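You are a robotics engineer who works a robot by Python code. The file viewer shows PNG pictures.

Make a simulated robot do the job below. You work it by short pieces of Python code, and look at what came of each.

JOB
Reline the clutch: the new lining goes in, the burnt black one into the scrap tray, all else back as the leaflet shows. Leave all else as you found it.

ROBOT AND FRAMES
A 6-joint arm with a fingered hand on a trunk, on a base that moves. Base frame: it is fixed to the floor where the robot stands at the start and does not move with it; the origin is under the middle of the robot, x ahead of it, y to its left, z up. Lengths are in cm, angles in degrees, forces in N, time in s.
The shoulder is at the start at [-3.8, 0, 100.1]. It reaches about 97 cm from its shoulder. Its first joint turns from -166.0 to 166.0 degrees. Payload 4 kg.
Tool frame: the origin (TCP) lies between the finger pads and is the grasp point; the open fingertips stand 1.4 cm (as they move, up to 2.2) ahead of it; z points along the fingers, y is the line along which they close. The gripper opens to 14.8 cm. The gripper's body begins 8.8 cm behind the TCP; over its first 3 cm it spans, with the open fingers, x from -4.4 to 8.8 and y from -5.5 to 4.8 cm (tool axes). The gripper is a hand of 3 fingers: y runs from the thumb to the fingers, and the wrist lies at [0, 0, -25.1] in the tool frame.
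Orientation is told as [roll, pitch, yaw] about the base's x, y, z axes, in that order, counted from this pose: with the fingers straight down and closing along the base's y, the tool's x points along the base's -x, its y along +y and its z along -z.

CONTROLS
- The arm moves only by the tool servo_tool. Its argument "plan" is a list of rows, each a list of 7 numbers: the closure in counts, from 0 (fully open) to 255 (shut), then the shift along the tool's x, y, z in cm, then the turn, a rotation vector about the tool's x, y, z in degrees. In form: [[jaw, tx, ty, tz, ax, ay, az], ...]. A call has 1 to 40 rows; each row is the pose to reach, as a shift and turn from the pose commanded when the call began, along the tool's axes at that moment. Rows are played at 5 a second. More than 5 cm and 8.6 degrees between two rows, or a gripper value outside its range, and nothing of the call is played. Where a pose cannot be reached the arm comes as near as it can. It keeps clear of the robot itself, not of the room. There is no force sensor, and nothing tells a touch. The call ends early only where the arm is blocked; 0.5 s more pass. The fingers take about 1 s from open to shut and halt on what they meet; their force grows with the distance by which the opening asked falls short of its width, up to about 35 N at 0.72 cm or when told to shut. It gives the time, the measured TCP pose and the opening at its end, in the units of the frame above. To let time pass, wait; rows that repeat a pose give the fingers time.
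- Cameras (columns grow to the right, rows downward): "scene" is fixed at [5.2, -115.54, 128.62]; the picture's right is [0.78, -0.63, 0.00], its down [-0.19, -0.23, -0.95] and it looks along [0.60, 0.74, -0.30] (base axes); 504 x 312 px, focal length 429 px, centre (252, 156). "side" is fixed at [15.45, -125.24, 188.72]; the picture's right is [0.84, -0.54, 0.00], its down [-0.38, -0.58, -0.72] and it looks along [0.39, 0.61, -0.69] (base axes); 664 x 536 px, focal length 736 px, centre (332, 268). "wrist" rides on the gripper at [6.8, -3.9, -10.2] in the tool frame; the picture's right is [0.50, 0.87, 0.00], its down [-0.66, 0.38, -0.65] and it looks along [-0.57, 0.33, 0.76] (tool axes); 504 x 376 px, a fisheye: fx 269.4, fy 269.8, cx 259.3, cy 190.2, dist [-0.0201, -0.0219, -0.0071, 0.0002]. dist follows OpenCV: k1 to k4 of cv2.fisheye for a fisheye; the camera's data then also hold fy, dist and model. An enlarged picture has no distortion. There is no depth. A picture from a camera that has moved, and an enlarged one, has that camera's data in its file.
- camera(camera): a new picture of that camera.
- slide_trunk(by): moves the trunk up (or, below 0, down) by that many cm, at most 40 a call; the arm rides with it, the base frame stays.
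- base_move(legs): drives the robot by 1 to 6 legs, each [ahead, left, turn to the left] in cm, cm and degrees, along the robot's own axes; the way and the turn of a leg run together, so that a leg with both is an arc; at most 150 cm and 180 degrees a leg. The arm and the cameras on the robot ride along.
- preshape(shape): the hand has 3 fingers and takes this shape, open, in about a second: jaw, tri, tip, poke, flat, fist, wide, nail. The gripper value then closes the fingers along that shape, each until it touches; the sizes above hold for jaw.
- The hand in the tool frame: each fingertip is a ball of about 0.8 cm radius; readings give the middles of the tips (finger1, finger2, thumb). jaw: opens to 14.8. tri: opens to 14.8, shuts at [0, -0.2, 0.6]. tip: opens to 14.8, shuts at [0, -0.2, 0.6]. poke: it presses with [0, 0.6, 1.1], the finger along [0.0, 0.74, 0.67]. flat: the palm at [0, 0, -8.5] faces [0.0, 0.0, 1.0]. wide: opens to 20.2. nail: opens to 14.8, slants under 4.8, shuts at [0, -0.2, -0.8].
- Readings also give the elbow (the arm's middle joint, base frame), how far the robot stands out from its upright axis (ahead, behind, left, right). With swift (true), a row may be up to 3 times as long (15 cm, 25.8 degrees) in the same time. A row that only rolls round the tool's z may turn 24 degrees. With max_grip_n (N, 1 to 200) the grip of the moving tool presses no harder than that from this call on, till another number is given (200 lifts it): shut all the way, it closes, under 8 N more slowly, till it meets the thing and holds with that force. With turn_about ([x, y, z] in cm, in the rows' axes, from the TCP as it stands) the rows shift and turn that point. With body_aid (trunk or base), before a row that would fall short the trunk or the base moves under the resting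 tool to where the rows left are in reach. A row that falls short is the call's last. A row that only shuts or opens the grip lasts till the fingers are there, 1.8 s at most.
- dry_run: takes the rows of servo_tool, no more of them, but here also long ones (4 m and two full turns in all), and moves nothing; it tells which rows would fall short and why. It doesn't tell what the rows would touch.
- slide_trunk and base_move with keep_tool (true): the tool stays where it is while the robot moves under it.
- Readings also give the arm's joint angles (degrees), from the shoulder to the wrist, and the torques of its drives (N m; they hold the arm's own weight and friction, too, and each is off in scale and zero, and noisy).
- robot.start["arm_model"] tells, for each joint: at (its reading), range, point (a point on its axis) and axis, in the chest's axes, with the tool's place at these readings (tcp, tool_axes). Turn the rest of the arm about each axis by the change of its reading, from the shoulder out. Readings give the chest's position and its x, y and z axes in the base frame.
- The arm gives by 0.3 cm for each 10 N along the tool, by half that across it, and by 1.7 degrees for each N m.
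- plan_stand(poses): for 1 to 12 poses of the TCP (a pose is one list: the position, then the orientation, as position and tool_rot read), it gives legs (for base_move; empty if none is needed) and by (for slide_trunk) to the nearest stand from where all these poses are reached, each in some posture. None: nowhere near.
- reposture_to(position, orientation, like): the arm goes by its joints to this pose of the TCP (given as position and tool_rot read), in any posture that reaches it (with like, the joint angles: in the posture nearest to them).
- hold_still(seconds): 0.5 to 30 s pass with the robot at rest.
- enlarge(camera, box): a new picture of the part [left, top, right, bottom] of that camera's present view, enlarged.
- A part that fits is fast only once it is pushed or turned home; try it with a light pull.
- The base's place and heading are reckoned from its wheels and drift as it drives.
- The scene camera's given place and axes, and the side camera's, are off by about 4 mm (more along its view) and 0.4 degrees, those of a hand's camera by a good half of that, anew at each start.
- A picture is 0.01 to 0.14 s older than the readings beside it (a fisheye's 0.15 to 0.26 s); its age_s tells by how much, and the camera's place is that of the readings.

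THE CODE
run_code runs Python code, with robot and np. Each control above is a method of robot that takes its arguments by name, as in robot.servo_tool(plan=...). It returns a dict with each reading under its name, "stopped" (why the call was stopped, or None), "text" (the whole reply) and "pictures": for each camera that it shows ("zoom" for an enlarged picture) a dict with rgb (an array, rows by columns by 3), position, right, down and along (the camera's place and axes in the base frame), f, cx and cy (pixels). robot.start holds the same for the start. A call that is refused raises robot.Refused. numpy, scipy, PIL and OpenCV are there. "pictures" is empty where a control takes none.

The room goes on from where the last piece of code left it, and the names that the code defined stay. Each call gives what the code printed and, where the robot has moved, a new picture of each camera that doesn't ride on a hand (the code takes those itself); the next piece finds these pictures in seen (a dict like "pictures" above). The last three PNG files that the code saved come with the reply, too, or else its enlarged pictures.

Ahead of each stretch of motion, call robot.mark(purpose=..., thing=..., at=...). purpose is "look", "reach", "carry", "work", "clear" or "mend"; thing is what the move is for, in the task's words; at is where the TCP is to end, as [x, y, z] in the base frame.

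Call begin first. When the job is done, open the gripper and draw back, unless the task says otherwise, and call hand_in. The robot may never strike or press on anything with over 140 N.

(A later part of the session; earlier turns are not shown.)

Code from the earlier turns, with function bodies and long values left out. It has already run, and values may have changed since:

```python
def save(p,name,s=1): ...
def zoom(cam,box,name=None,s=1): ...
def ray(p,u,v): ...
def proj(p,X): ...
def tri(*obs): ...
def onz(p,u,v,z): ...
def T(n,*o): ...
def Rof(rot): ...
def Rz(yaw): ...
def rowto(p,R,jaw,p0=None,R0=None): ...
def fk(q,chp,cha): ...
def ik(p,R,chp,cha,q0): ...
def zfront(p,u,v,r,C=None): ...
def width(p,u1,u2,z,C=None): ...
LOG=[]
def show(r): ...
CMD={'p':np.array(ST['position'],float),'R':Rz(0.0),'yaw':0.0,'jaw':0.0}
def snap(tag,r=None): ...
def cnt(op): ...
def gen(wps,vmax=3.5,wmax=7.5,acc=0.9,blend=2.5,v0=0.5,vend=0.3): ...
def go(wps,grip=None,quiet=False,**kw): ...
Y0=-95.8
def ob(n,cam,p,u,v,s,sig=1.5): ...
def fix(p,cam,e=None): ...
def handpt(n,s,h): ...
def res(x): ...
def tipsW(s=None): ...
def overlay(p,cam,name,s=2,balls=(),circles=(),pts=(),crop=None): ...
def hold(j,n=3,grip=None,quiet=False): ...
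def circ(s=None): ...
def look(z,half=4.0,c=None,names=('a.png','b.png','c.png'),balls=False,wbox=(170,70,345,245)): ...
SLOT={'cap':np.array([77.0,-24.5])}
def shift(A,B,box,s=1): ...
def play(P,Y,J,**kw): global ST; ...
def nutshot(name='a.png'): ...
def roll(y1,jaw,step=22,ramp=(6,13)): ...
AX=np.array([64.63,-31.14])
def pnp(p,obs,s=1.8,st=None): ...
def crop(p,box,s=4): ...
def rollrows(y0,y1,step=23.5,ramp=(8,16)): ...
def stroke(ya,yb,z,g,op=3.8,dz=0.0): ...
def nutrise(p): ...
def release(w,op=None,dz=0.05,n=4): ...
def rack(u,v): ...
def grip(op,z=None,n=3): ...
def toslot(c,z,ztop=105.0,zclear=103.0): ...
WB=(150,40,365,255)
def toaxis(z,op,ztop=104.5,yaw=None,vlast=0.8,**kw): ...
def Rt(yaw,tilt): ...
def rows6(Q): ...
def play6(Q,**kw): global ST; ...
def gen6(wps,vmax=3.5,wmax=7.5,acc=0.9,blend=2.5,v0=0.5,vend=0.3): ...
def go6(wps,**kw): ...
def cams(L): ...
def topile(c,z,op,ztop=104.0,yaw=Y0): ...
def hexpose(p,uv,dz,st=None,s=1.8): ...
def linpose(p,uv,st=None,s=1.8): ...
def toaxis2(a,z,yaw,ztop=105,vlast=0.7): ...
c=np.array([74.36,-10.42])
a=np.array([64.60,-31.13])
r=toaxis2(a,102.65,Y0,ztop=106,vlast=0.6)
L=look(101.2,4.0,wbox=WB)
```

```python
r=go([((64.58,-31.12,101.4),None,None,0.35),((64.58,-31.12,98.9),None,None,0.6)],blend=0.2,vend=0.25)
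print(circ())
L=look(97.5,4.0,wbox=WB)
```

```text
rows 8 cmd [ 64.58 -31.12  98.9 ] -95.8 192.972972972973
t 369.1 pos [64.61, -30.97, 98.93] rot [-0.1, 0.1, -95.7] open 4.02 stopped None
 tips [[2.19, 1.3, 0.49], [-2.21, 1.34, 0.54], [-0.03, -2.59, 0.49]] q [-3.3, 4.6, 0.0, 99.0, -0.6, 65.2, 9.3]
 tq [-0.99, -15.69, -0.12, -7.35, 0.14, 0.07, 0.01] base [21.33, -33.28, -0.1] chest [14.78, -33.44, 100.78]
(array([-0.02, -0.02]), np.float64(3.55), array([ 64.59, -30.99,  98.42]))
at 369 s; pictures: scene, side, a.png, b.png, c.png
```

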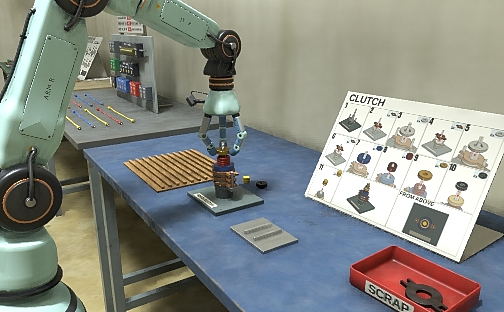

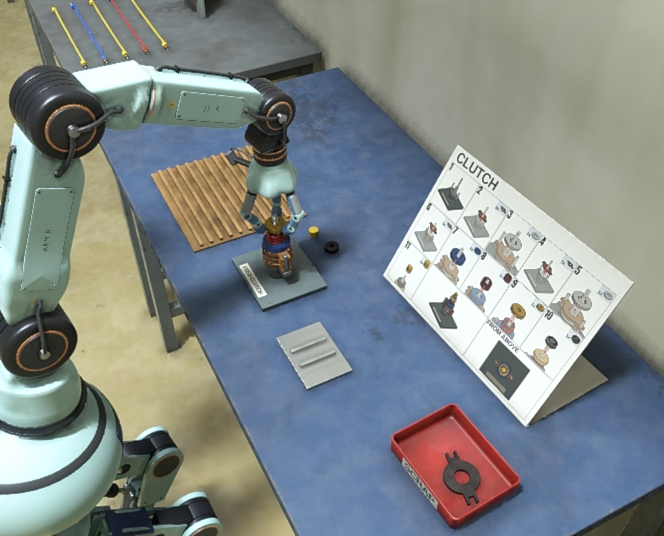

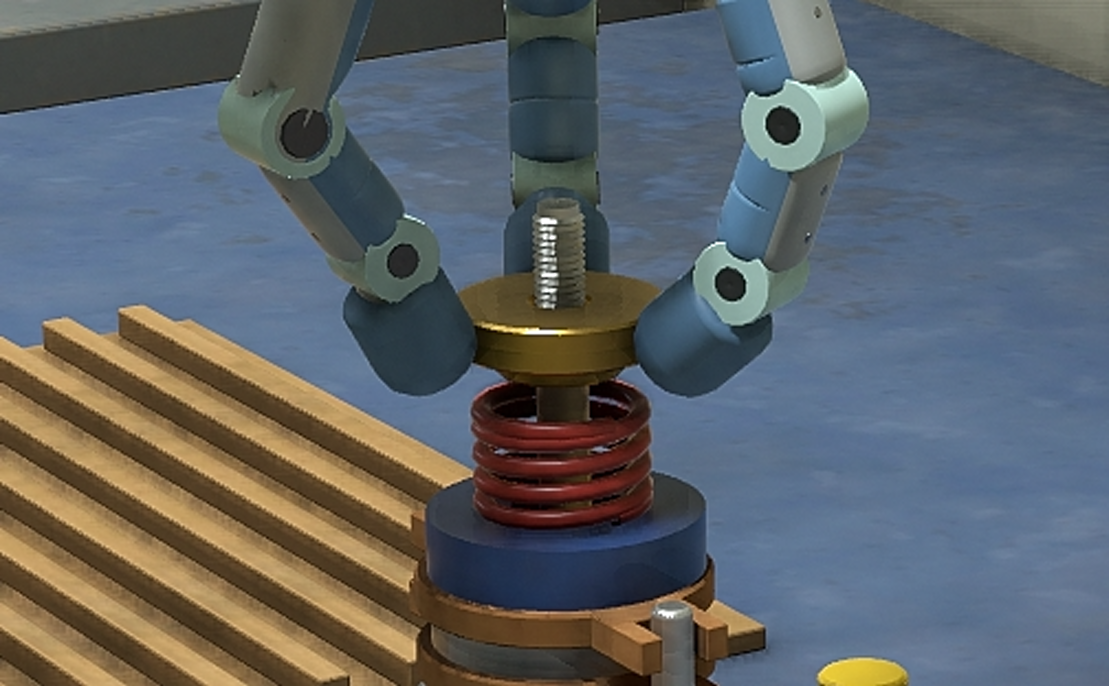

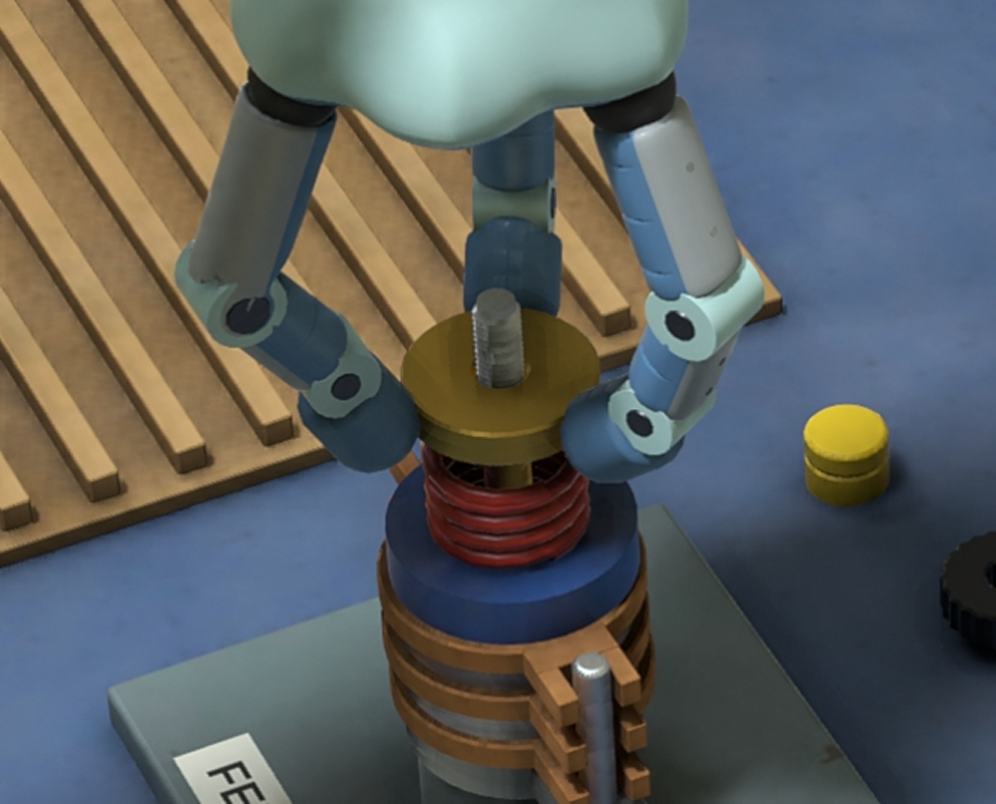

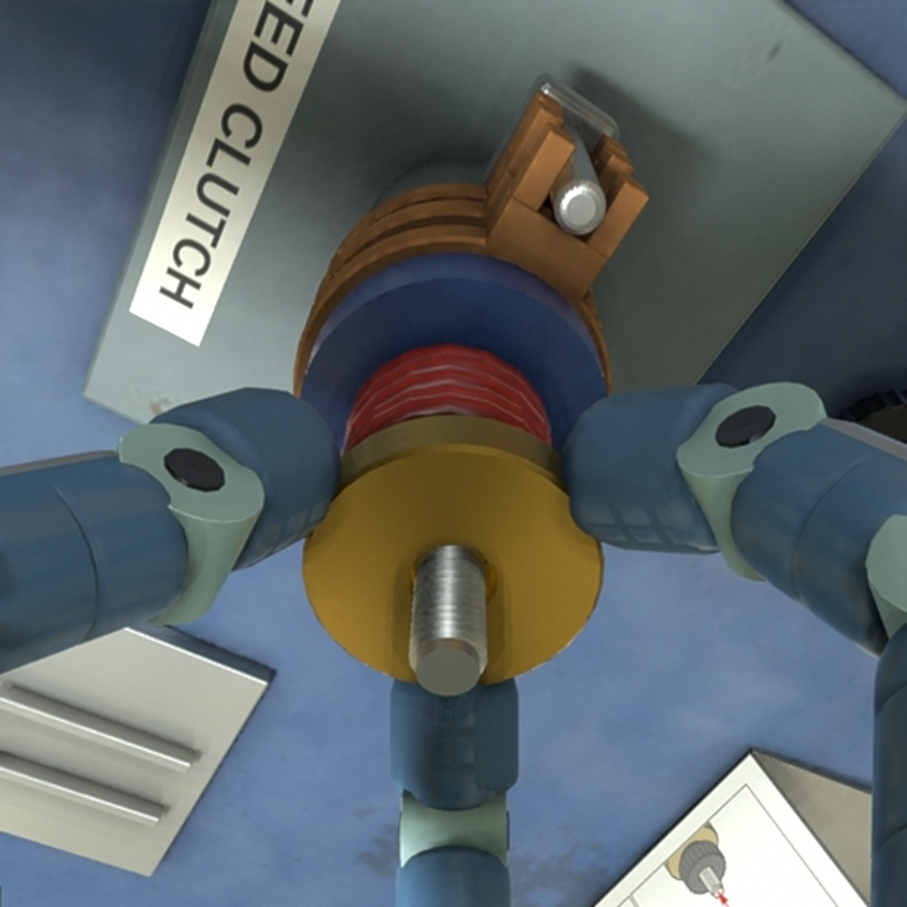

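```python
r=go([((64.56,-31.16,97.9),None,None,0.3)],vend=0.12)
if abs(r['position'][2]-97.9)<0.22:
    robot.mark(purpose="clear",thing="brass washer",at=[64.56,-31.16,98.0])
    r=release(4.2,5.3,dz=0.08); show(r)
L=look(97.5,4.0,wbox=WB)
```

```text
rows 4 cmd [ 64.56 -31.16  97.9 ] -95.8 192.972972972973
t 370.2 pos [64.32, -31.0, 97.9] rot [-0.1, 0.1, -95.7] open 4.02 stopped None
 tips [[2.19, 1.3, 0.49], [-2.21, 1.34, 0.54], [-0.03, -2.59, 0.49]] q [-3.2, 5.1, 0.0, 100.1, -0.6, 63.6, 9.2]
 tq [-0.87, -15.29, -0.33, -7.27, 0.04, 0.19, 0.08] base [21.33, -33.28, -0.1] chest [14.78, -33.44, 100.78]
t 371.6 pos [64.53, -30.98, 97.98] rot [0.0, 0.1, -95.7] open 5.14 stopped None
 tips [[2.92, 1.78, 0.61], [-2.91, 1.69, 0.61], [-0.08, -3.34, 0.58]] q [-3.2, 5.0, 0.0, 99.9, -0.6, 63.8, 9.2]
 tq [-0.49, -15.5, 0.04, -7.17, 0.05, 0.12, -0.02] base [21.32, -33.28, -0.1] chest [14.78, -33.44, 100.78]
at 372 s; pictures: scene, side, a.png, b.png, c.png
```

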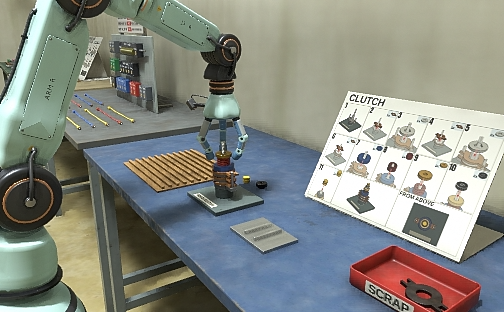

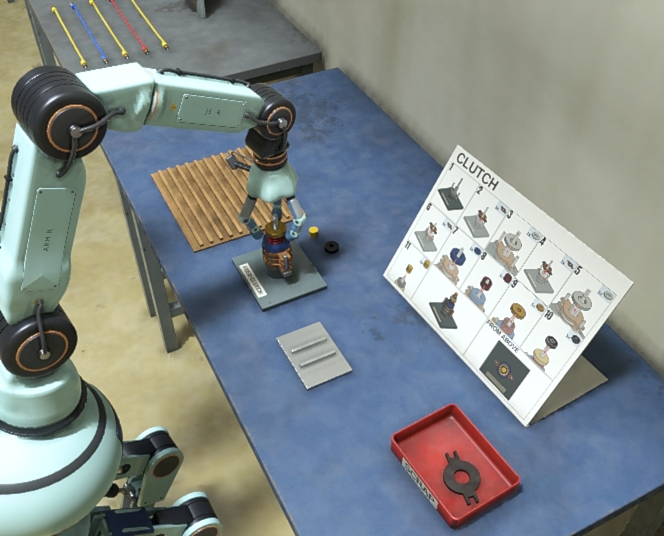

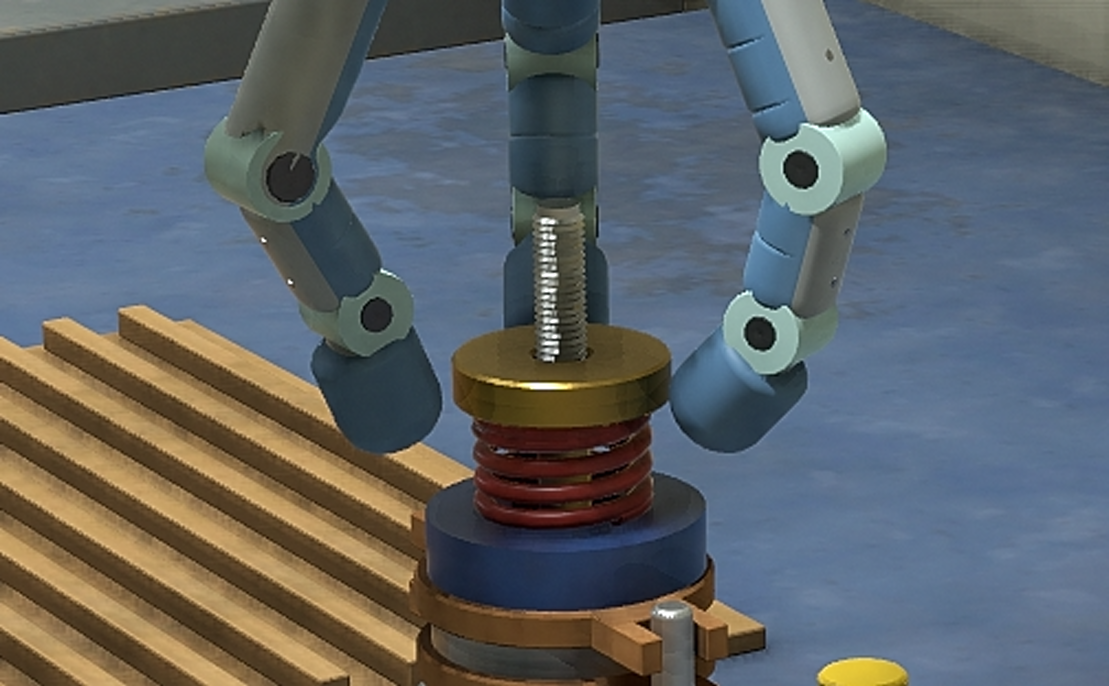

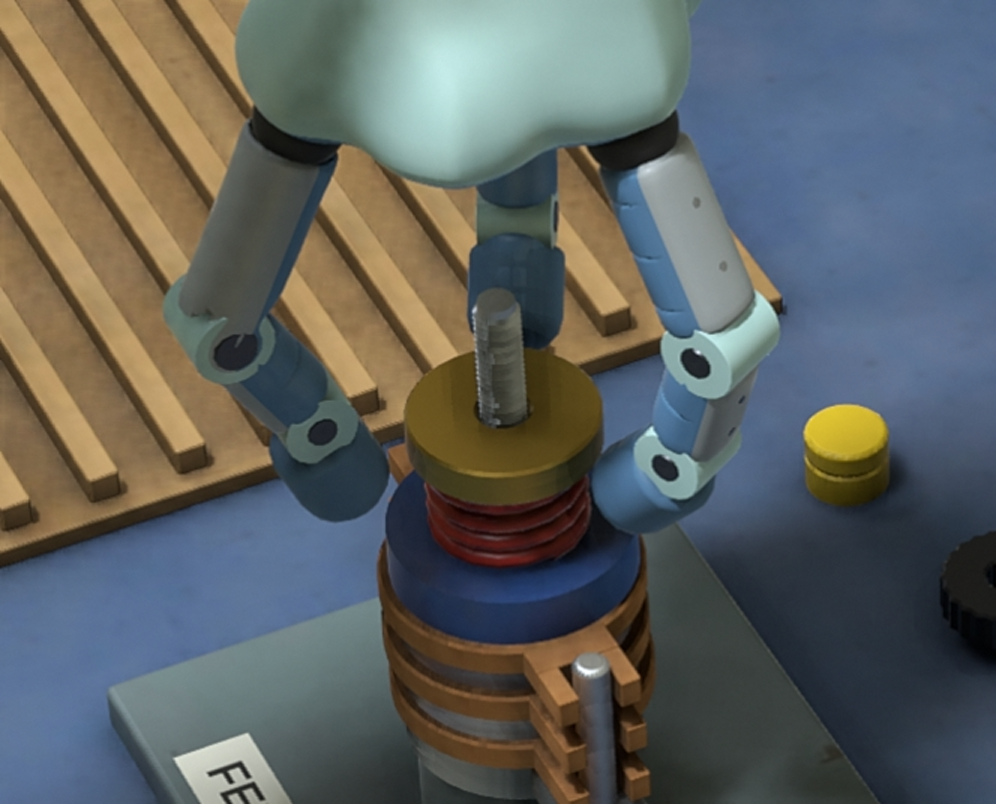

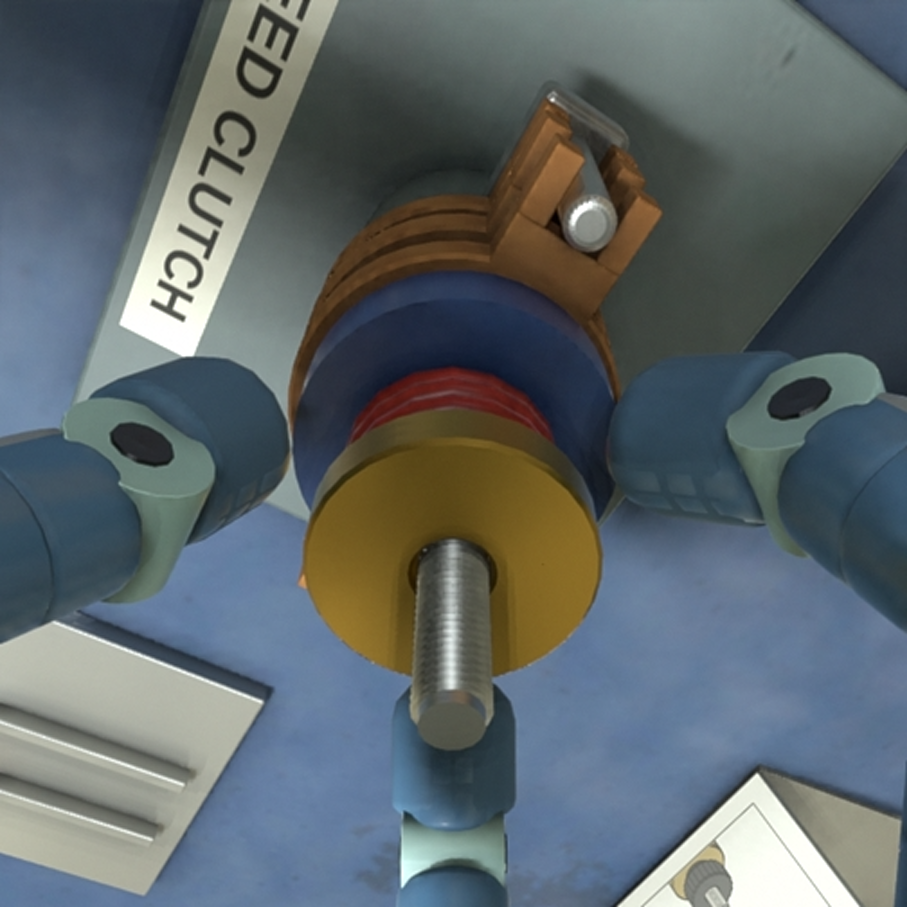

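```python
pw=nutshot('c.png')
L=look(85.5,3.0,c=np.array([77.3,-28.0]),names=('a.png','b.png',None))
for i,e in enumerate(LOG[:70]):
    print(i,e[0].round(2),round(e[1],1),round(14.8*(1-e[2]/255),2),e[3]['position'],e[3]['tool_rot'],e[3]['opening'],e[3]['joint torques'][-1],e[3]['joint angles'][-1])
```

```text
0 [ 64.2 -30.2 105. ] -95.8 6.0 [64.15, -30.06, 104.97] [-0.1, 0.0, -95.7] 5.94 0.02 10.7
1 [ 64.6  -31.1  101.25] -95.8 3.6 [64.52, -31.1, 101.32] [-0.1, 0.1, -95.6] 3.54 0.1 9.2
2 [ 64.6  -31.1  101.25] -95.8 0.0 [64.48, -31.06, 101.27] [-0.1, 0.1, -95.8] 1.47 0.05 9.2
3 [ 64.6 -31.1 104. ] -95.8 0.0 [64.59, -31.05, 103.99] [-0.1, 0.1, -95.6] 1.46 0.02 9.1
4 [ 77.   -24.5   86.65] -95.8 0.0 [77.07, -24.44, 86.7] [-0.2, 0.1, -95.6] 1.48 0.0 15.6
5 [ 77.  -24.5  86.2] -95.8 0.0 [77.01, -24.49, 86.54] [-0.1, 0.0, -95.6] 1.49 0.07 15.6
6 [ 77.  -24.5  86.6] -95.8 3.6 [77.06, -24.3, 86.59] [-0.1, 0.1, -95.6] 3.55 0.04 15.6
7 [ 64.6  -31.1   99.35] -245.8 5.0 [64.51, -30.91, 99.4] [0.2, 0.0, 114.2] 4.89 -0.02 159.4
8 [ 64.6  -31.1   99.35] -245.8 0.0 [64.51, -30.96, 99.38] [0.0, 0.1, 114.3] 2.64 0.04 159.3
9 [ 64.6  -31.1   99.35] -155.8 0.0 [64.0, -31.25, 99.27] [0.2, -0.2, -155.5] 2.64 -0.02 69.1
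10 [ 64.63 -31.14  99.38] -155.8 3.9 [64.58, -30.91, 99.41] [0.0, 0.0, -155.5] 3.88 0.09 69.3
11 [ 64.63 -31.14  99.38] -155.8 2.85 [64.57, -30.92, 99.41] [0.0, -0.1, -155.5] 2.96 0.02 69.4
12 [ 64.63 -31.14  99.38] 74.2 2.85 [64.67, -31.03, 99.46] [0.2, 0.0, 74.6] 2.84 0.01 -161.2
13 [ 64.63 -31.14  99.42] 79.0 2.5 [64.65, -31.08, 99.42] [0.0, 0.0, 79.3] 2.91 -0.01 -165.9
14 [ 64.63 -31.14  99.56] 79.0 2.52 [64.5, -31.09, 99.59] [0.0, 0.2, 78.8] 2.81 0.02 -165.4
15 [ 64.63 -31.14  99.69] 79.0 2.52 [64.64, -31.07, 99.77] [0.3, -0.1, 79.7] 2.82 0.08 -166.2
16 [ 64.63 -31.14  99.83] 79.0 2.52 [64.68, -31.17, 99.78] [-0.1, 0.2, 79.5] 3.08 0.05 -165.9
17 [ 64.63 -31.14  99.97] 79.0 2.52 [64.66, -30.93, 100.01] [0.1, 0.1, 79.2] 3.01 0.07 -165.5
18 [ 64.63 -31.14 100.11] 79.0 2.52 [64.49, -30.98, 100.14] [0.3, 0.0, 79.0] 2.71 0.1 -165.5
19 [ 64.63 -31.14 100.25] 79.0 2.52 [64.73, -31.29, 100.25] [-0.1, 0.1, 79.5] 3.1 0.13 -166.0
20 [ 64.63 -31.14 100.38] 79.0 2.52 [64.67, -30.87, 100.7] [-0.1, 0.3, 79.1] 2.84 0.08 -165.2
21 [ 64.63 -31.14  99.9 ] -95.8 4.3 [64.63, -31.01, 99.92] [0.1, 0.0, -95.8] 4.4 -0.05 9.4
22 [ 64.63 -31.14 100.8 ] -95.8 2.52 [64.71, -31.03, 100.78] [0.1, 0.0, -95.6] 3.27 0.09 9.1
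23 [ 77.5  -31.    86.47] -95.8 2.52 [77.5, -30.84, 86.42] [0.1, 0.0, -95.6] 3.26 0.01 8.4
24 [ 77.5  -31.    86.52] -95.8 4.4 [77.5, -30.84, 86.41] [0.1, 0.0, -95.6] 4.27 0.01 8.4
25 [ 64.63 -31.14  98.5 ] -95.8 5.6 [64.52, -31.01, 98.52] [0.1, 0.0, -95.6] 5.64 0.03 9.2
26 [ 64.63 -31.14  98.42] -95.8 3.5 [64.48, -31.07, 98.65] [0.2, 0.0, -95.6] 3.94 0.03 9.1
27 [ 64.63 -31.14 103.  ] -95.8 3.5 [64.51, -31.04, 102.97] [0.2, 0.0, -95.6] 3.72 0.05 9.0
28 [ 64.63 -31.14  98.9 ] -95.8 3.5 [64.54, -30.99, 99.03] [0.1, 0.0, -95.6] 3.45 0.03 9.2
29 [ 64.63 -31.14  97.75] -95.8 5.0 [64.58, -31.03, 97.88] [0.0, 0.0, -95.6] 4.98 0.05 9.1
30 [ 64.63 -31.14  97.75] -95.8 3.6 [64.59, -31.03, 97.85] [0.1, 0.0, -95.6] 3.97 0.03 9.2
31 [ 64.63 -31.14 101.4 ] -95.8 3.6 [64.7, -31.05, 101.42] [0.1, 0.0, -95.6] 3.96 0.02 9.1
32 [ 74.43 -10.35  87.8 ] -95.8 3.6 [74.36, -10.31, 87.97] [0.1, 0.0, -95.6] 3.94 0.04 31.0
33 [ 74.43 -10.35  87.8 ] -95.8 5.1 [74.29, -10.27, 87.95] [0.1, 0.0, -95.6] 5.06 0.07 31.1
34 [ 64.63 -31.14  96.45] -95.8 4.6 [64.6, -30.89, 96.53] [0.1, 0.0, -95.6] 4.6 0.04 9.3
35 [ 64.63 -31.14  96.45] -95.8 2.75 [64.59, -30.89, 96.55] [0.1, 0.0, -95.6] 3.45 0.07 9.2
36 [ 64.63 -31.14  99.5 ] -95.8 2.75 [64.47, -31.0, 99.53] [0.1, 0.0, -95.6] 3.45 0.0 9.2
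37 [67.83 -9.68 87.95] -95.8 2.75 [67.81, -9.51, 88.09] [0.1, 0.1, -95.6] 3.45 -0.05 35.7
38 [67.83 -9.68 88.  ] -95.8 4.5 [67.76, -9.63, 87.92] [0.1, 0.0, -95.6] 4.52 0.0 35.7
39 [ 64.63 -31.14  95.  ] -95.8 6.6 [64.76, -31.0, 94.83] [0.1, 0.0, -95.6] 6.5 0.02 9.2
40 [ 64.63 -31.14  94.8 ] -95.8 4.75 [64.73, -30.94, 94.76] [0.1, 0.0, -95.6] 5.31 0.09 9.2
41 [ 64.63 -31.14  98.5 ] -95.8 4.75 [64.62, -30.94, 98.47] [0.2, 0.0, -95.6] 5.3 0.11 9.2
42 [59.05 -8.79 87.68] -95.8 4.75 [58.98, -8.56, 87.78] [0.2, 0.1, -95.6] 5.19 0.12 43.4
43 [59.05 -8.79 87.78] -95.8 6.3 [58.94, -8.74, 87.81] [0.2, 0.0, -95.6] 6.09 0.08 43.5
44 [ 64.63 -31.14  93.5 ] -95.8 7.0 [64.54, -30.96, 93.42] [0.1, 0.0, -95.6] 7.02 0.02 9.2
45 [ 64.63 -31.14  93.52] -95.8 5.2 [64.56, -30.96, 93.41] [0.1, 0.0, -95.6] 5.65 0.02 9.2
46 [ 64.63 -31.14  97.  ] -95.8 5.2 [64.6, -31.08, 97.16] [0.1, 0.0, -95.6] 5.65 0.06 9.1
47 [59.05 -8.79 88.17] -95.8 5.2 [59.07, -8.86, 88.24] [0.1, 0.0, -95.6] 5.57 0.09 43.3
48 [59.05 -8.79 88.25] -95.8 6.9 [58.89, -8.64, 88.18] [0.1, 0.0, -95.6] 6.84 0.03 43.5
49 [ 64.63 -31.14  93.15] -95.8 6.4 [64.48, -31.01, 93.12] [0.1, 0.0, -95.6] 6.41 -0.04 9.3
50 [ 64.63 -31.14  93.15] -95.8 4.55 [64.51, -31.03, 93.16] [0.2, 0.0, -95.6] 4.98 0.0 9.3
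51 [ 64.63 -31.14  96.5 ] -95.8 4.55 [64.7, -30.84, 96.6] [0.1, 0.0, -95.6] 4.85 0.06 9.3
52 [ 64.63 -31.14 101.3 ] -95.8 4.55 [64.61, -31.1, 101.3] [0.1, 0.0, -95.6] 4.87 0.06 9.1
53 [59.05 -8.79 89.22] -95.8 4.55 [58.96, -8.66, 89.36] [0.0, 0.1, -95.6] 4.83 -0.02 43.2
54 [59.05 -8.79 89.3 ] -95.8 6.3 [58.98, -8.62, 89.32] [0.1, 0.0, -95.6] 6.28 0.06 43.3
55 [ 64.63 -31.14  92.2 ] -95.8 7.0 [64.7, -31.0, 92.18] [0.1, 0.0, -95.6] 6.91 0.01 9.2
56 [ 64.63 -31.14  92.17] -95.8 5.2 [64.71, -31.0, 92.19] [0.1, 0.0, -95.6] 5.57 0.03 9.2
57 [ 64.63 -31.14  97.  ] -95.8 5.2 [64.61, -31.06, 96.96] [0.1, 0.0, -95.6] 5.6 0.04 9.1
58 [59.05 -8.79 89.6 ] -95.8 5.2 [58.89, -8.61, 89.83] [0.1, 0.0, -95.6] 5.65 -0.01 43.4
59 [59.05 -8.79 89.68] -95.8 6.9 [59.0, -8.75, 89.7] [0.1, 0.0, -95.6] 6.9 0.06 43.2
60 [ 64.63 -31.14  91.75] -95.8 6.4 [64.6, -31.06, 91.81] [0.1, 0.1, -95.6] 6.37 0.02 9.1
61 [ 64.63 -31.14  91.68] -95.8 4.55 [64.61, -31.07, 91.86] [0.1, 0.0, -95.6] 5.03 0.04 9.2
62 [ 64.63 -31.14  96.5 ] -95.8 4.55 [64.68, -31.0, 96.6] [0.1, 0.0, -95.6] 4.91 0.01 9.2
63 [59.05 -8.79 90.58] -95.8 4.55 [59.1, -8.71, 90.93] [0.3, 0.1, -95.6] 4.88 0.04 43.2
64 [59.05 -8.79 90.66] -95.8 6.3 [58.9, -8.72, 90.63] [0.1, -0.1, -95.5] 6.22 0.01 43.1
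65 [ 64.26 -28.78  91.95] -171.0 7.8 [64.3, -28.62, 91.94] [20.0, 0.0, -170.8] 7.65 0.04 114.0
66 [ 64.26 -28.78  89.9 ] -171.0 7.5 [64.26, -28.75, 89.81] [20.0, 0.0, -170.8] 7.56 0.04 115.4
67 [ 64.26 -28.78  89.9 ] -171.0 6.15 [64.27, -28.61, 89.91] [20.0, 0.0, -170.8] 6.25 0.02 115.4
68 [ 64.26 -28.78  89.9 ] -171.0 5.65 [64.26, -28.74, 89.91] [20.0, 0.0, -171.0] 5.75 -0.04 115.4
69 [ 64.26 -28.78  92.1 ] -171.0 5.65 [64.13, -28.72, 92.18] [19.9, 0.1, -170.8] 5.76 0.07 113.8
at 372 s; pictures: c.png, a.png, b.png
```

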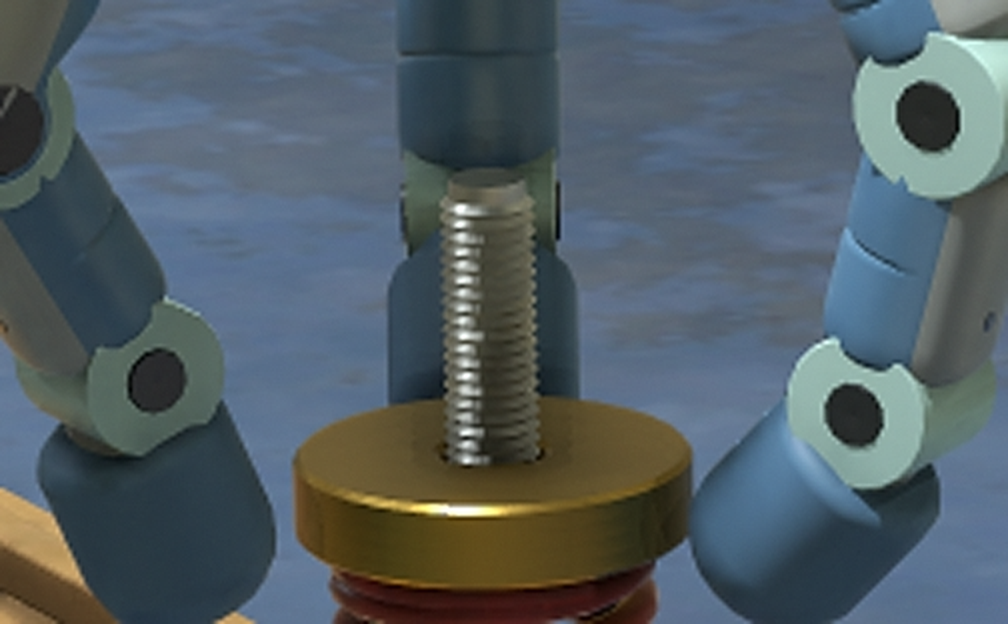

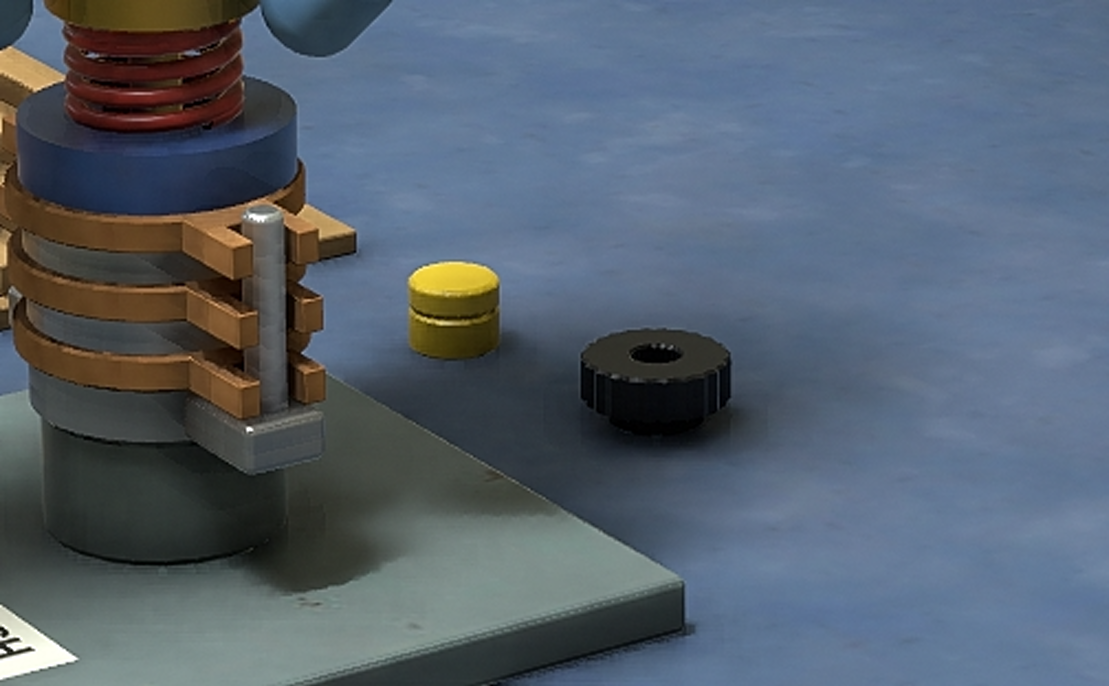

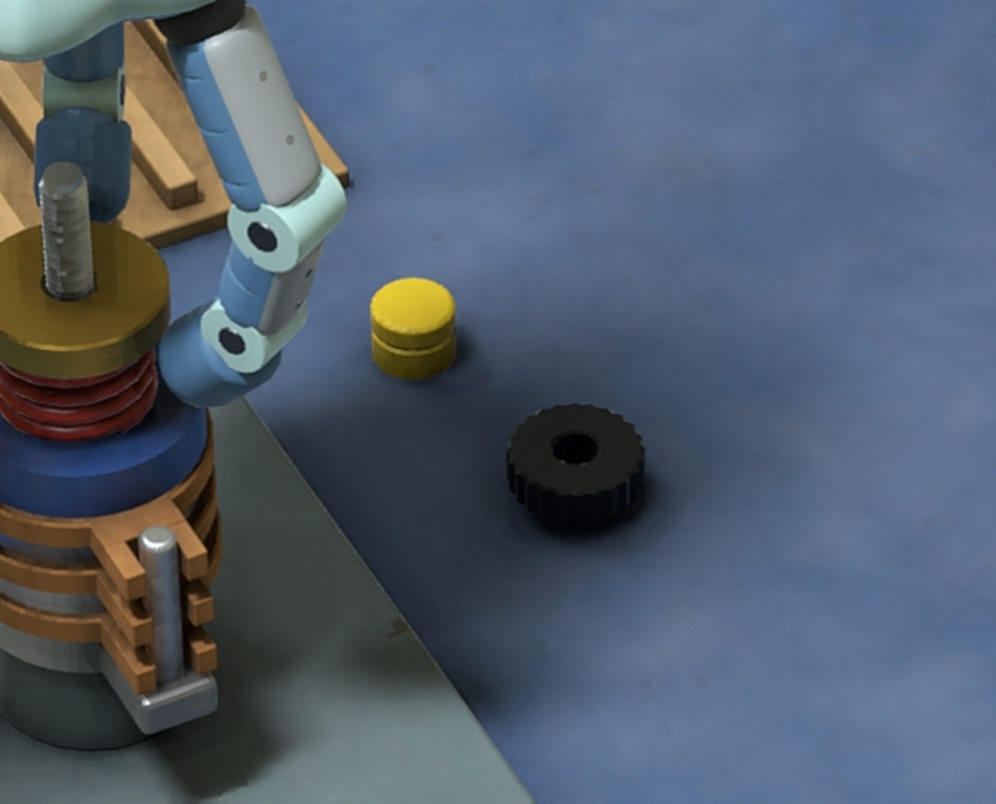

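```python
Xn=tri((fix(L[0],'scene'),657/2.2,353/2.2),(fix(L[1],'side'),575/1.5,447/1.5)); print(Xn, onz(fix(L[1],'side'),575/1.5,447/1.5,86.0))
Xc=onz(fix(L[1],'side'),413/1.5,305/1.5,86.0); print('cap',Xc, tri((fix(L[0],'scene'),454/2.2,278/2.2),(fix(L[1],'side'),413/1.5,305/1.5)))
cc=onz(fix(L[1],'side'),575/1.5,447/1.5,86.0)
c=cc[:2]+[0.0,-0.14]
assert np.linalg.norm(c-SLOT['nut'])<0.5
robot.mark(purpose="reach",thing="knurled nut",at=[*c,86.5])
p=CMD['p']; j=cnt(4.4)
r=go([((*p[:2],100.5),None,None),((*p[:2],104.5),None,None),((*c,104.5),Y0,j),((*c,88.0),Y0,j),((*c,86.53),Y0,j,0.7)],blend=4)
r=grip(2.55); show(r); print(circ())
L=look(86.0,4.0,c=c,wbox=WB)
```

```text
(array([ 77.551, -30.727,  86.128]), [0.03, 0.03]) [ 77.614 -30.584  86.   ]
cap [ 77.129 -24.297  86.   ] (array([ 77.032, -24.467,  86.167]), [0.01, 0.01])
rows 18 cmd [ 77.614 -30.724  86.53 ] -95.8 179.18918918918916
t 375.7 pos [77.56, -30.65, 86.5] rot [-0.1, 0.1, -95.7] open 4.46 stopped None
 tips [[2.56, 1.51, 0.63], [-2.61, 1.56, 0.56], [0.0, -2.97, 0.6]] q [-2.7, 30.9, 0.0, 77.2, -0.5, 60.6, 8.7]
 tq [-1.12, -22.85, 0.02, -6.32, 0.0, 0.08, 0.11] base [21.33, -33.28, -0.1] chest [14.78, -33.44, 100.78]
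t 377.2 pos [77.55, -30.65, 86.49] rot [-0.1, 0.1, -95.7] open 3.47 stopped None
 tips [[1.84, 0.97, 0.39], [-1.85, 1.04, 0.41], [-0.03, -2.22, 0.4]] q [-2.7, 30.9, 0.0, 77.2, -0.5, 60.6, 8.7]
 tq [-0.45, -22.3, -0.51, -7.2, 0.15, 0.19, 0.04] base [21.33, -33.28, -0.1] chest [14.78, -33.45, 100.78]
(array([-0.03, -0.08]), np.float64(2.68), array([ 77.47, -30.67,  86.09]))
at 377 s; pictures: scene, side, a.png, b.png, c.png
```

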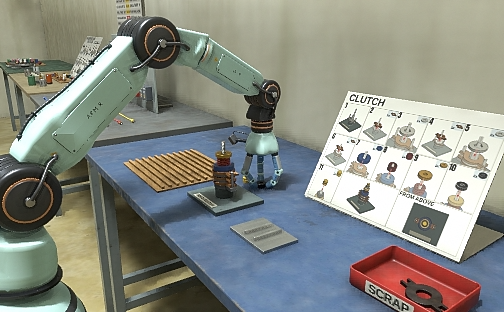

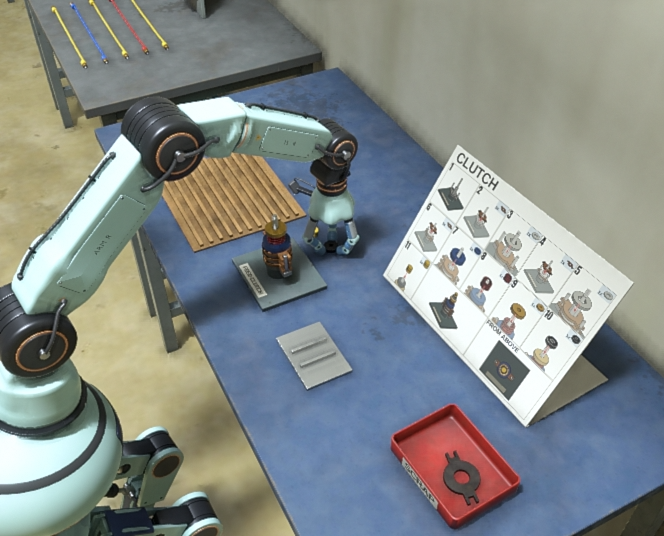

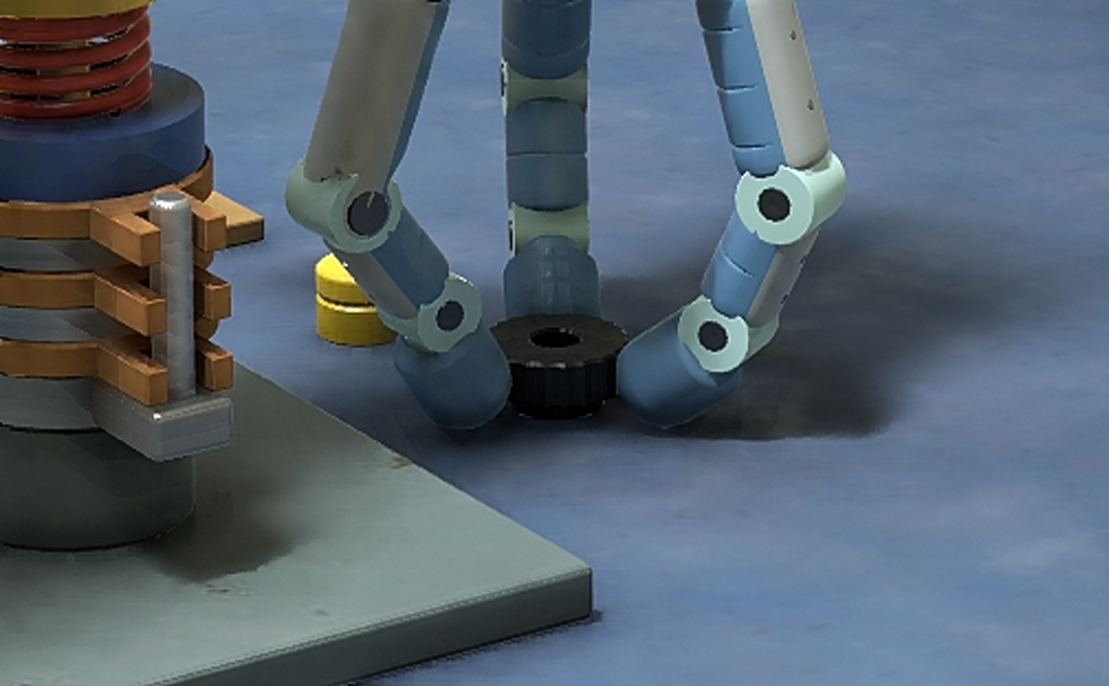

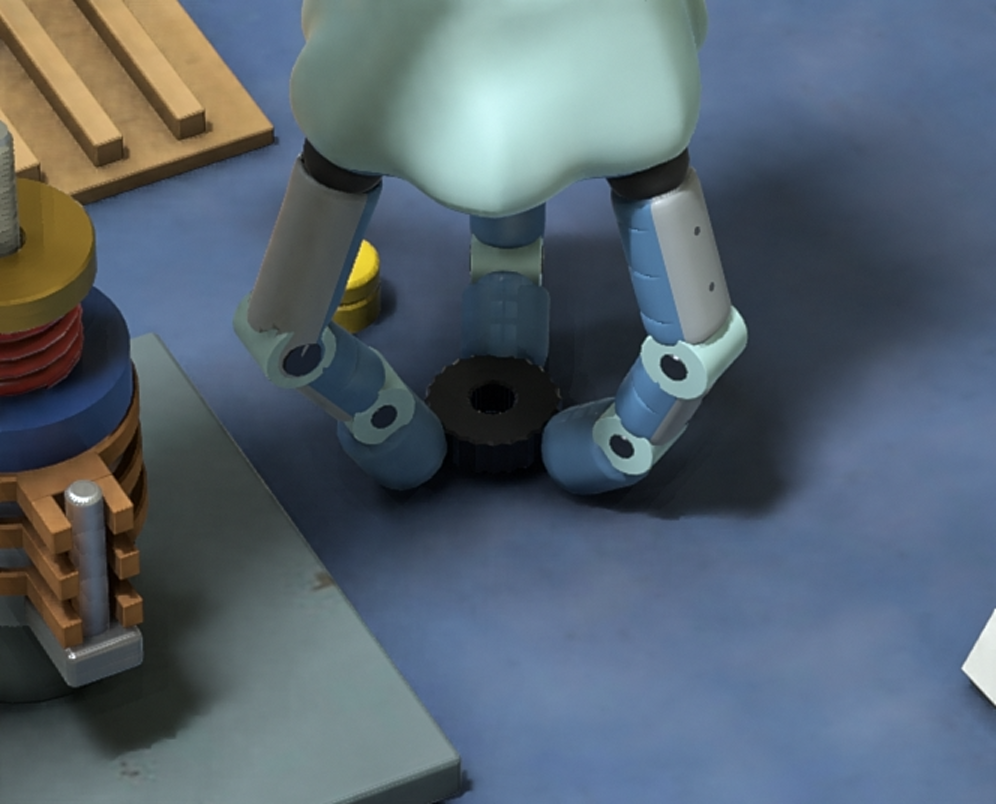

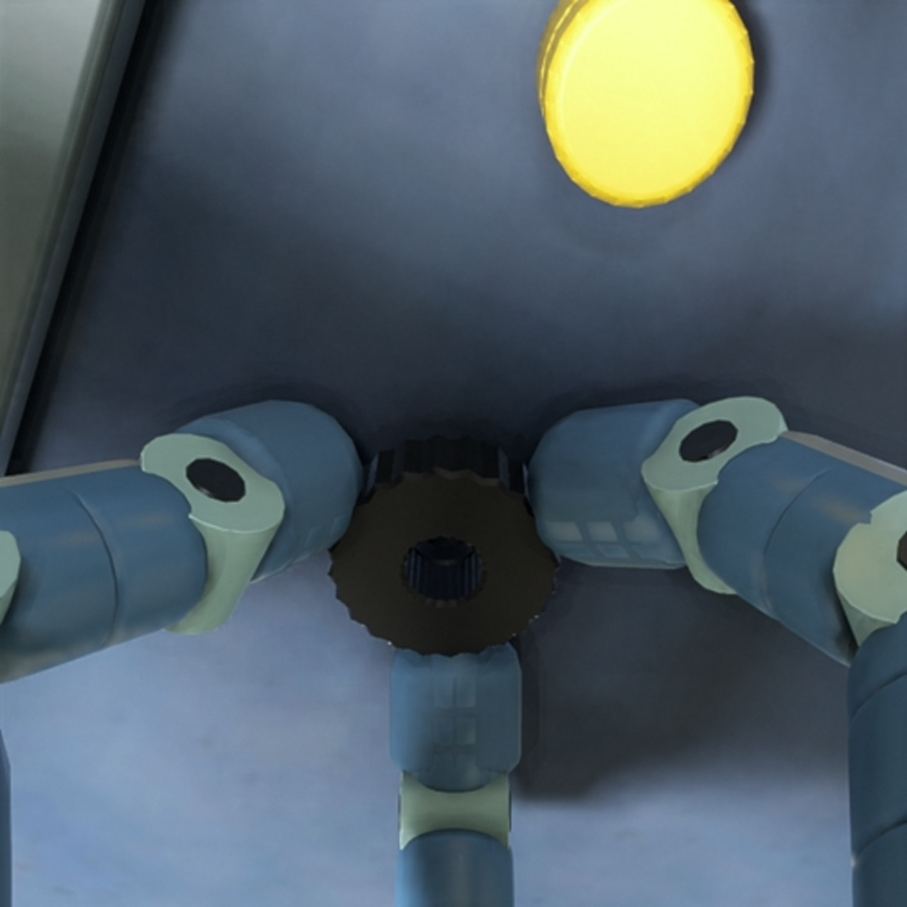

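```python
robot.mark(purpose="carry",thing="knurled nut",at=[*AX,99.95])
a=np.array([64.66,-31.12]); p=CMD['p']
r=go([((*p[:2],88.5),None,None),((*p[:2],105.5),None,None),((*a,105.5),None,None),((*a,103.6),None,None),((*a,102.65),None,None,0.6)],blend=4)
L=look(101.2,4.0,wbox=WB)
```

```text
rows 17 cmd [ 64.66 -31.12 102.65] -95.8 211.0641891891892
t 381.0 pos [64.64, -31.13, 102.58] rot [0.0, 0.1, -95.6] open 3.37 stopped None
 tips [[1.84, 0.97, 0.39], [-1.85, 1.04, 0.41], [-0.03, -2.22, 0.4]] q [-3.1, 3.2, 0.0, 94.7, -0.6, 71.0, 9.0]
 tq [-0.29, -15.66, -0.13, -7.3, 0.03, -0.03, 0.01] base [21.33, -33.28, -0.1] chest [14.8, -33.44, 100.78]
at 381 s; pictures: scene, side, a.png, b.png, c.png
```

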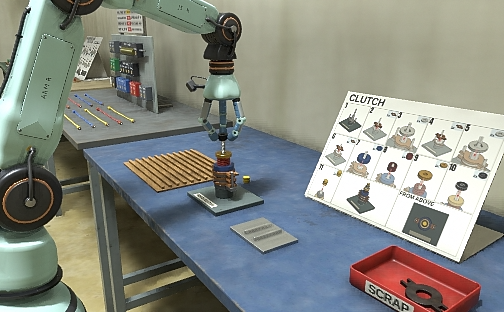

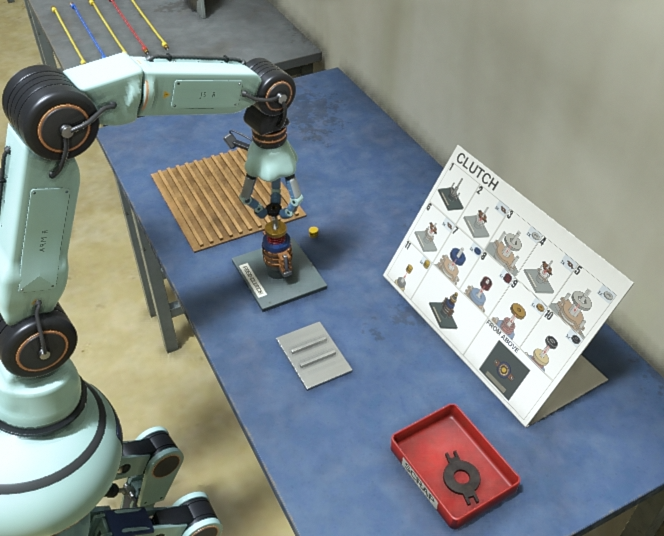

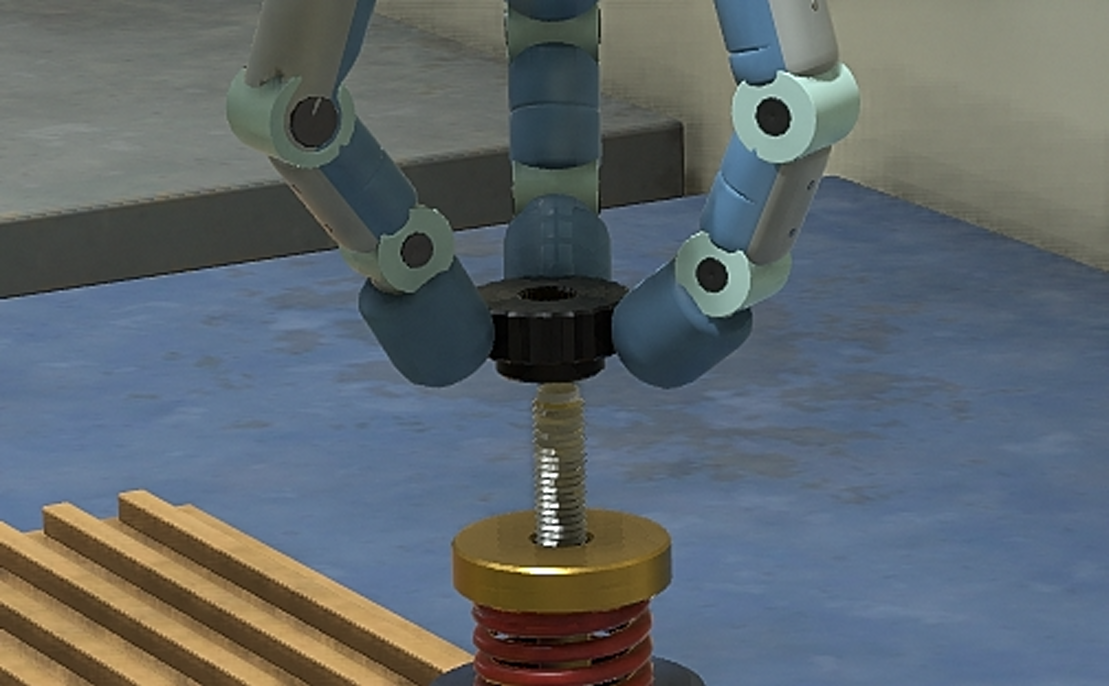

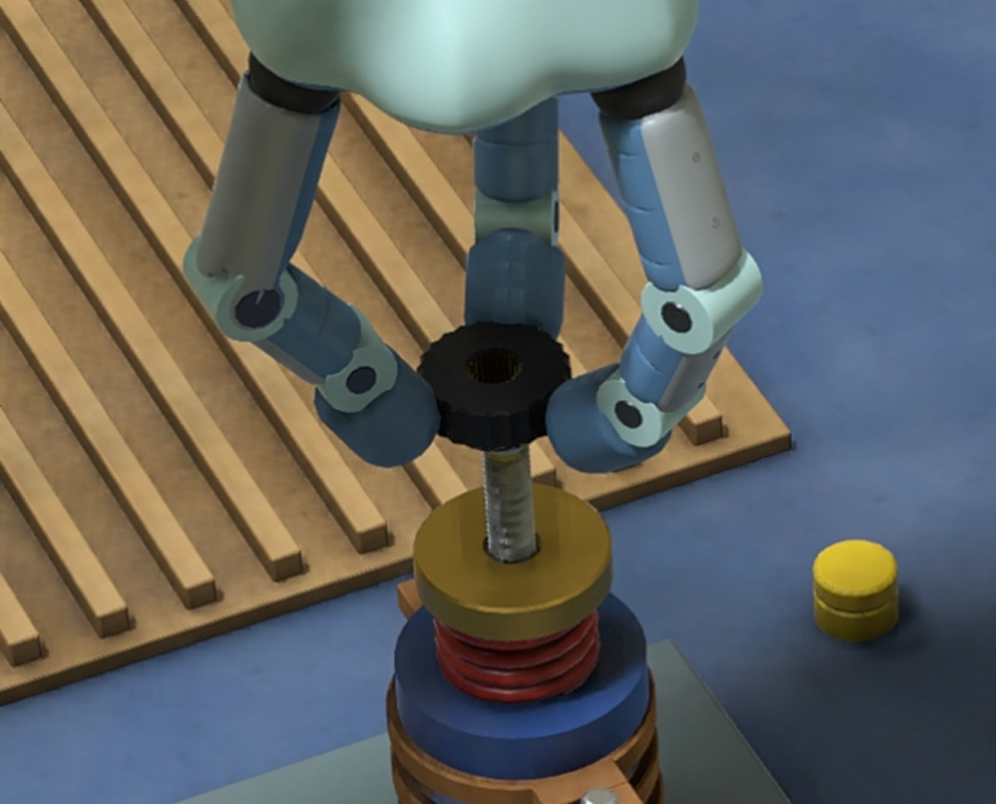

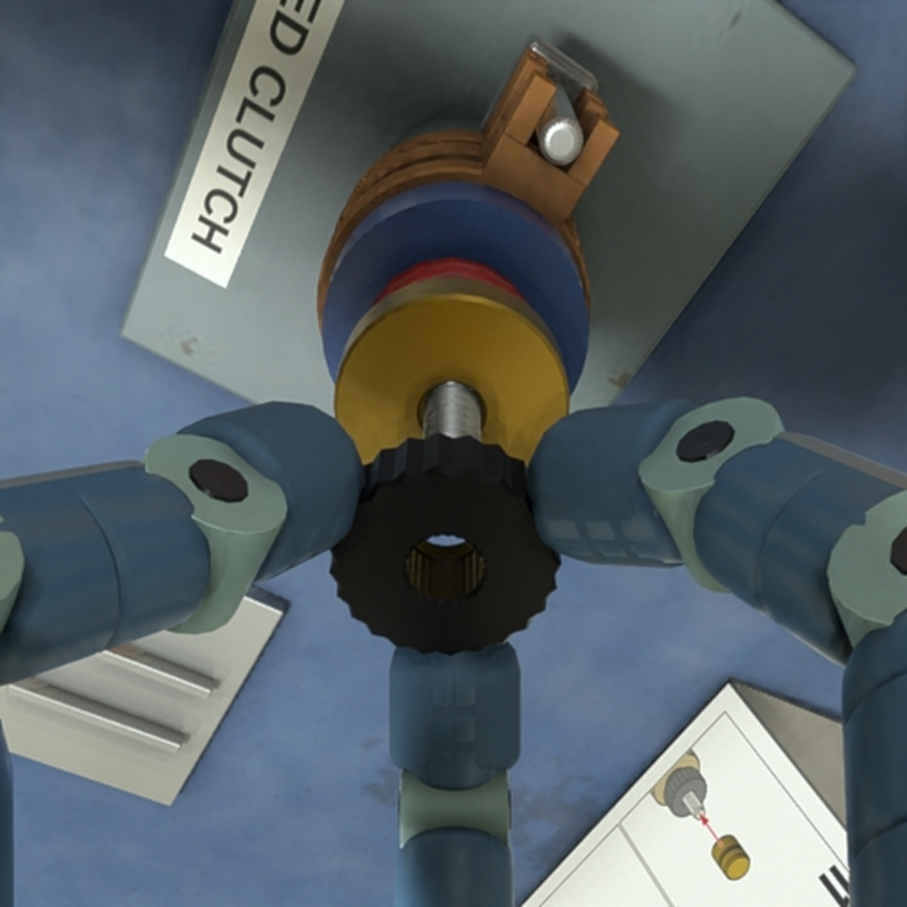

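```python
a=np.array([64.77,-31.20])
r=go([((*a,102.4),None,None,0.25),((*a,101.5),None,None,0.3),((*a,100.4),None,None,0.45)],blend=0.1,vend=0.2)
print(circ())
L=look(99.5,3.5,wbox=WB,names=(None,'b.png','c.png'))
nutshot('a.png')
```

```text
rows 7 cmd [ 64.77 -31.2  100.4 ] -95.8 211.0641891891892
t 382.6 pos [64.72, -31.03, 100.5] rot [0.0, 0.2, -95.7] open 3.37 stopped None
 tips [[1.71, 1.0, 0.43], [-1.85, 1.04, 0.41], [-0.03, -2.22, 0.4]] q [-3.1, 4.1, 0.0, 96.9, -0.6, 67.7, 9.0]
 tq [-1.01, -15.21, -0.25, -7.36, 0.17, 0.05, 0.01] base [21.32, -33.28, -0.1] chest [14.79, -33.44, 100.78]
(array([-0.08, -0.11]), np.float64(2.62), array([ 64.6 , -31.1 , 100.09]))
at 383 s; pictures: scene, side, b.png, c.png, a.png
```

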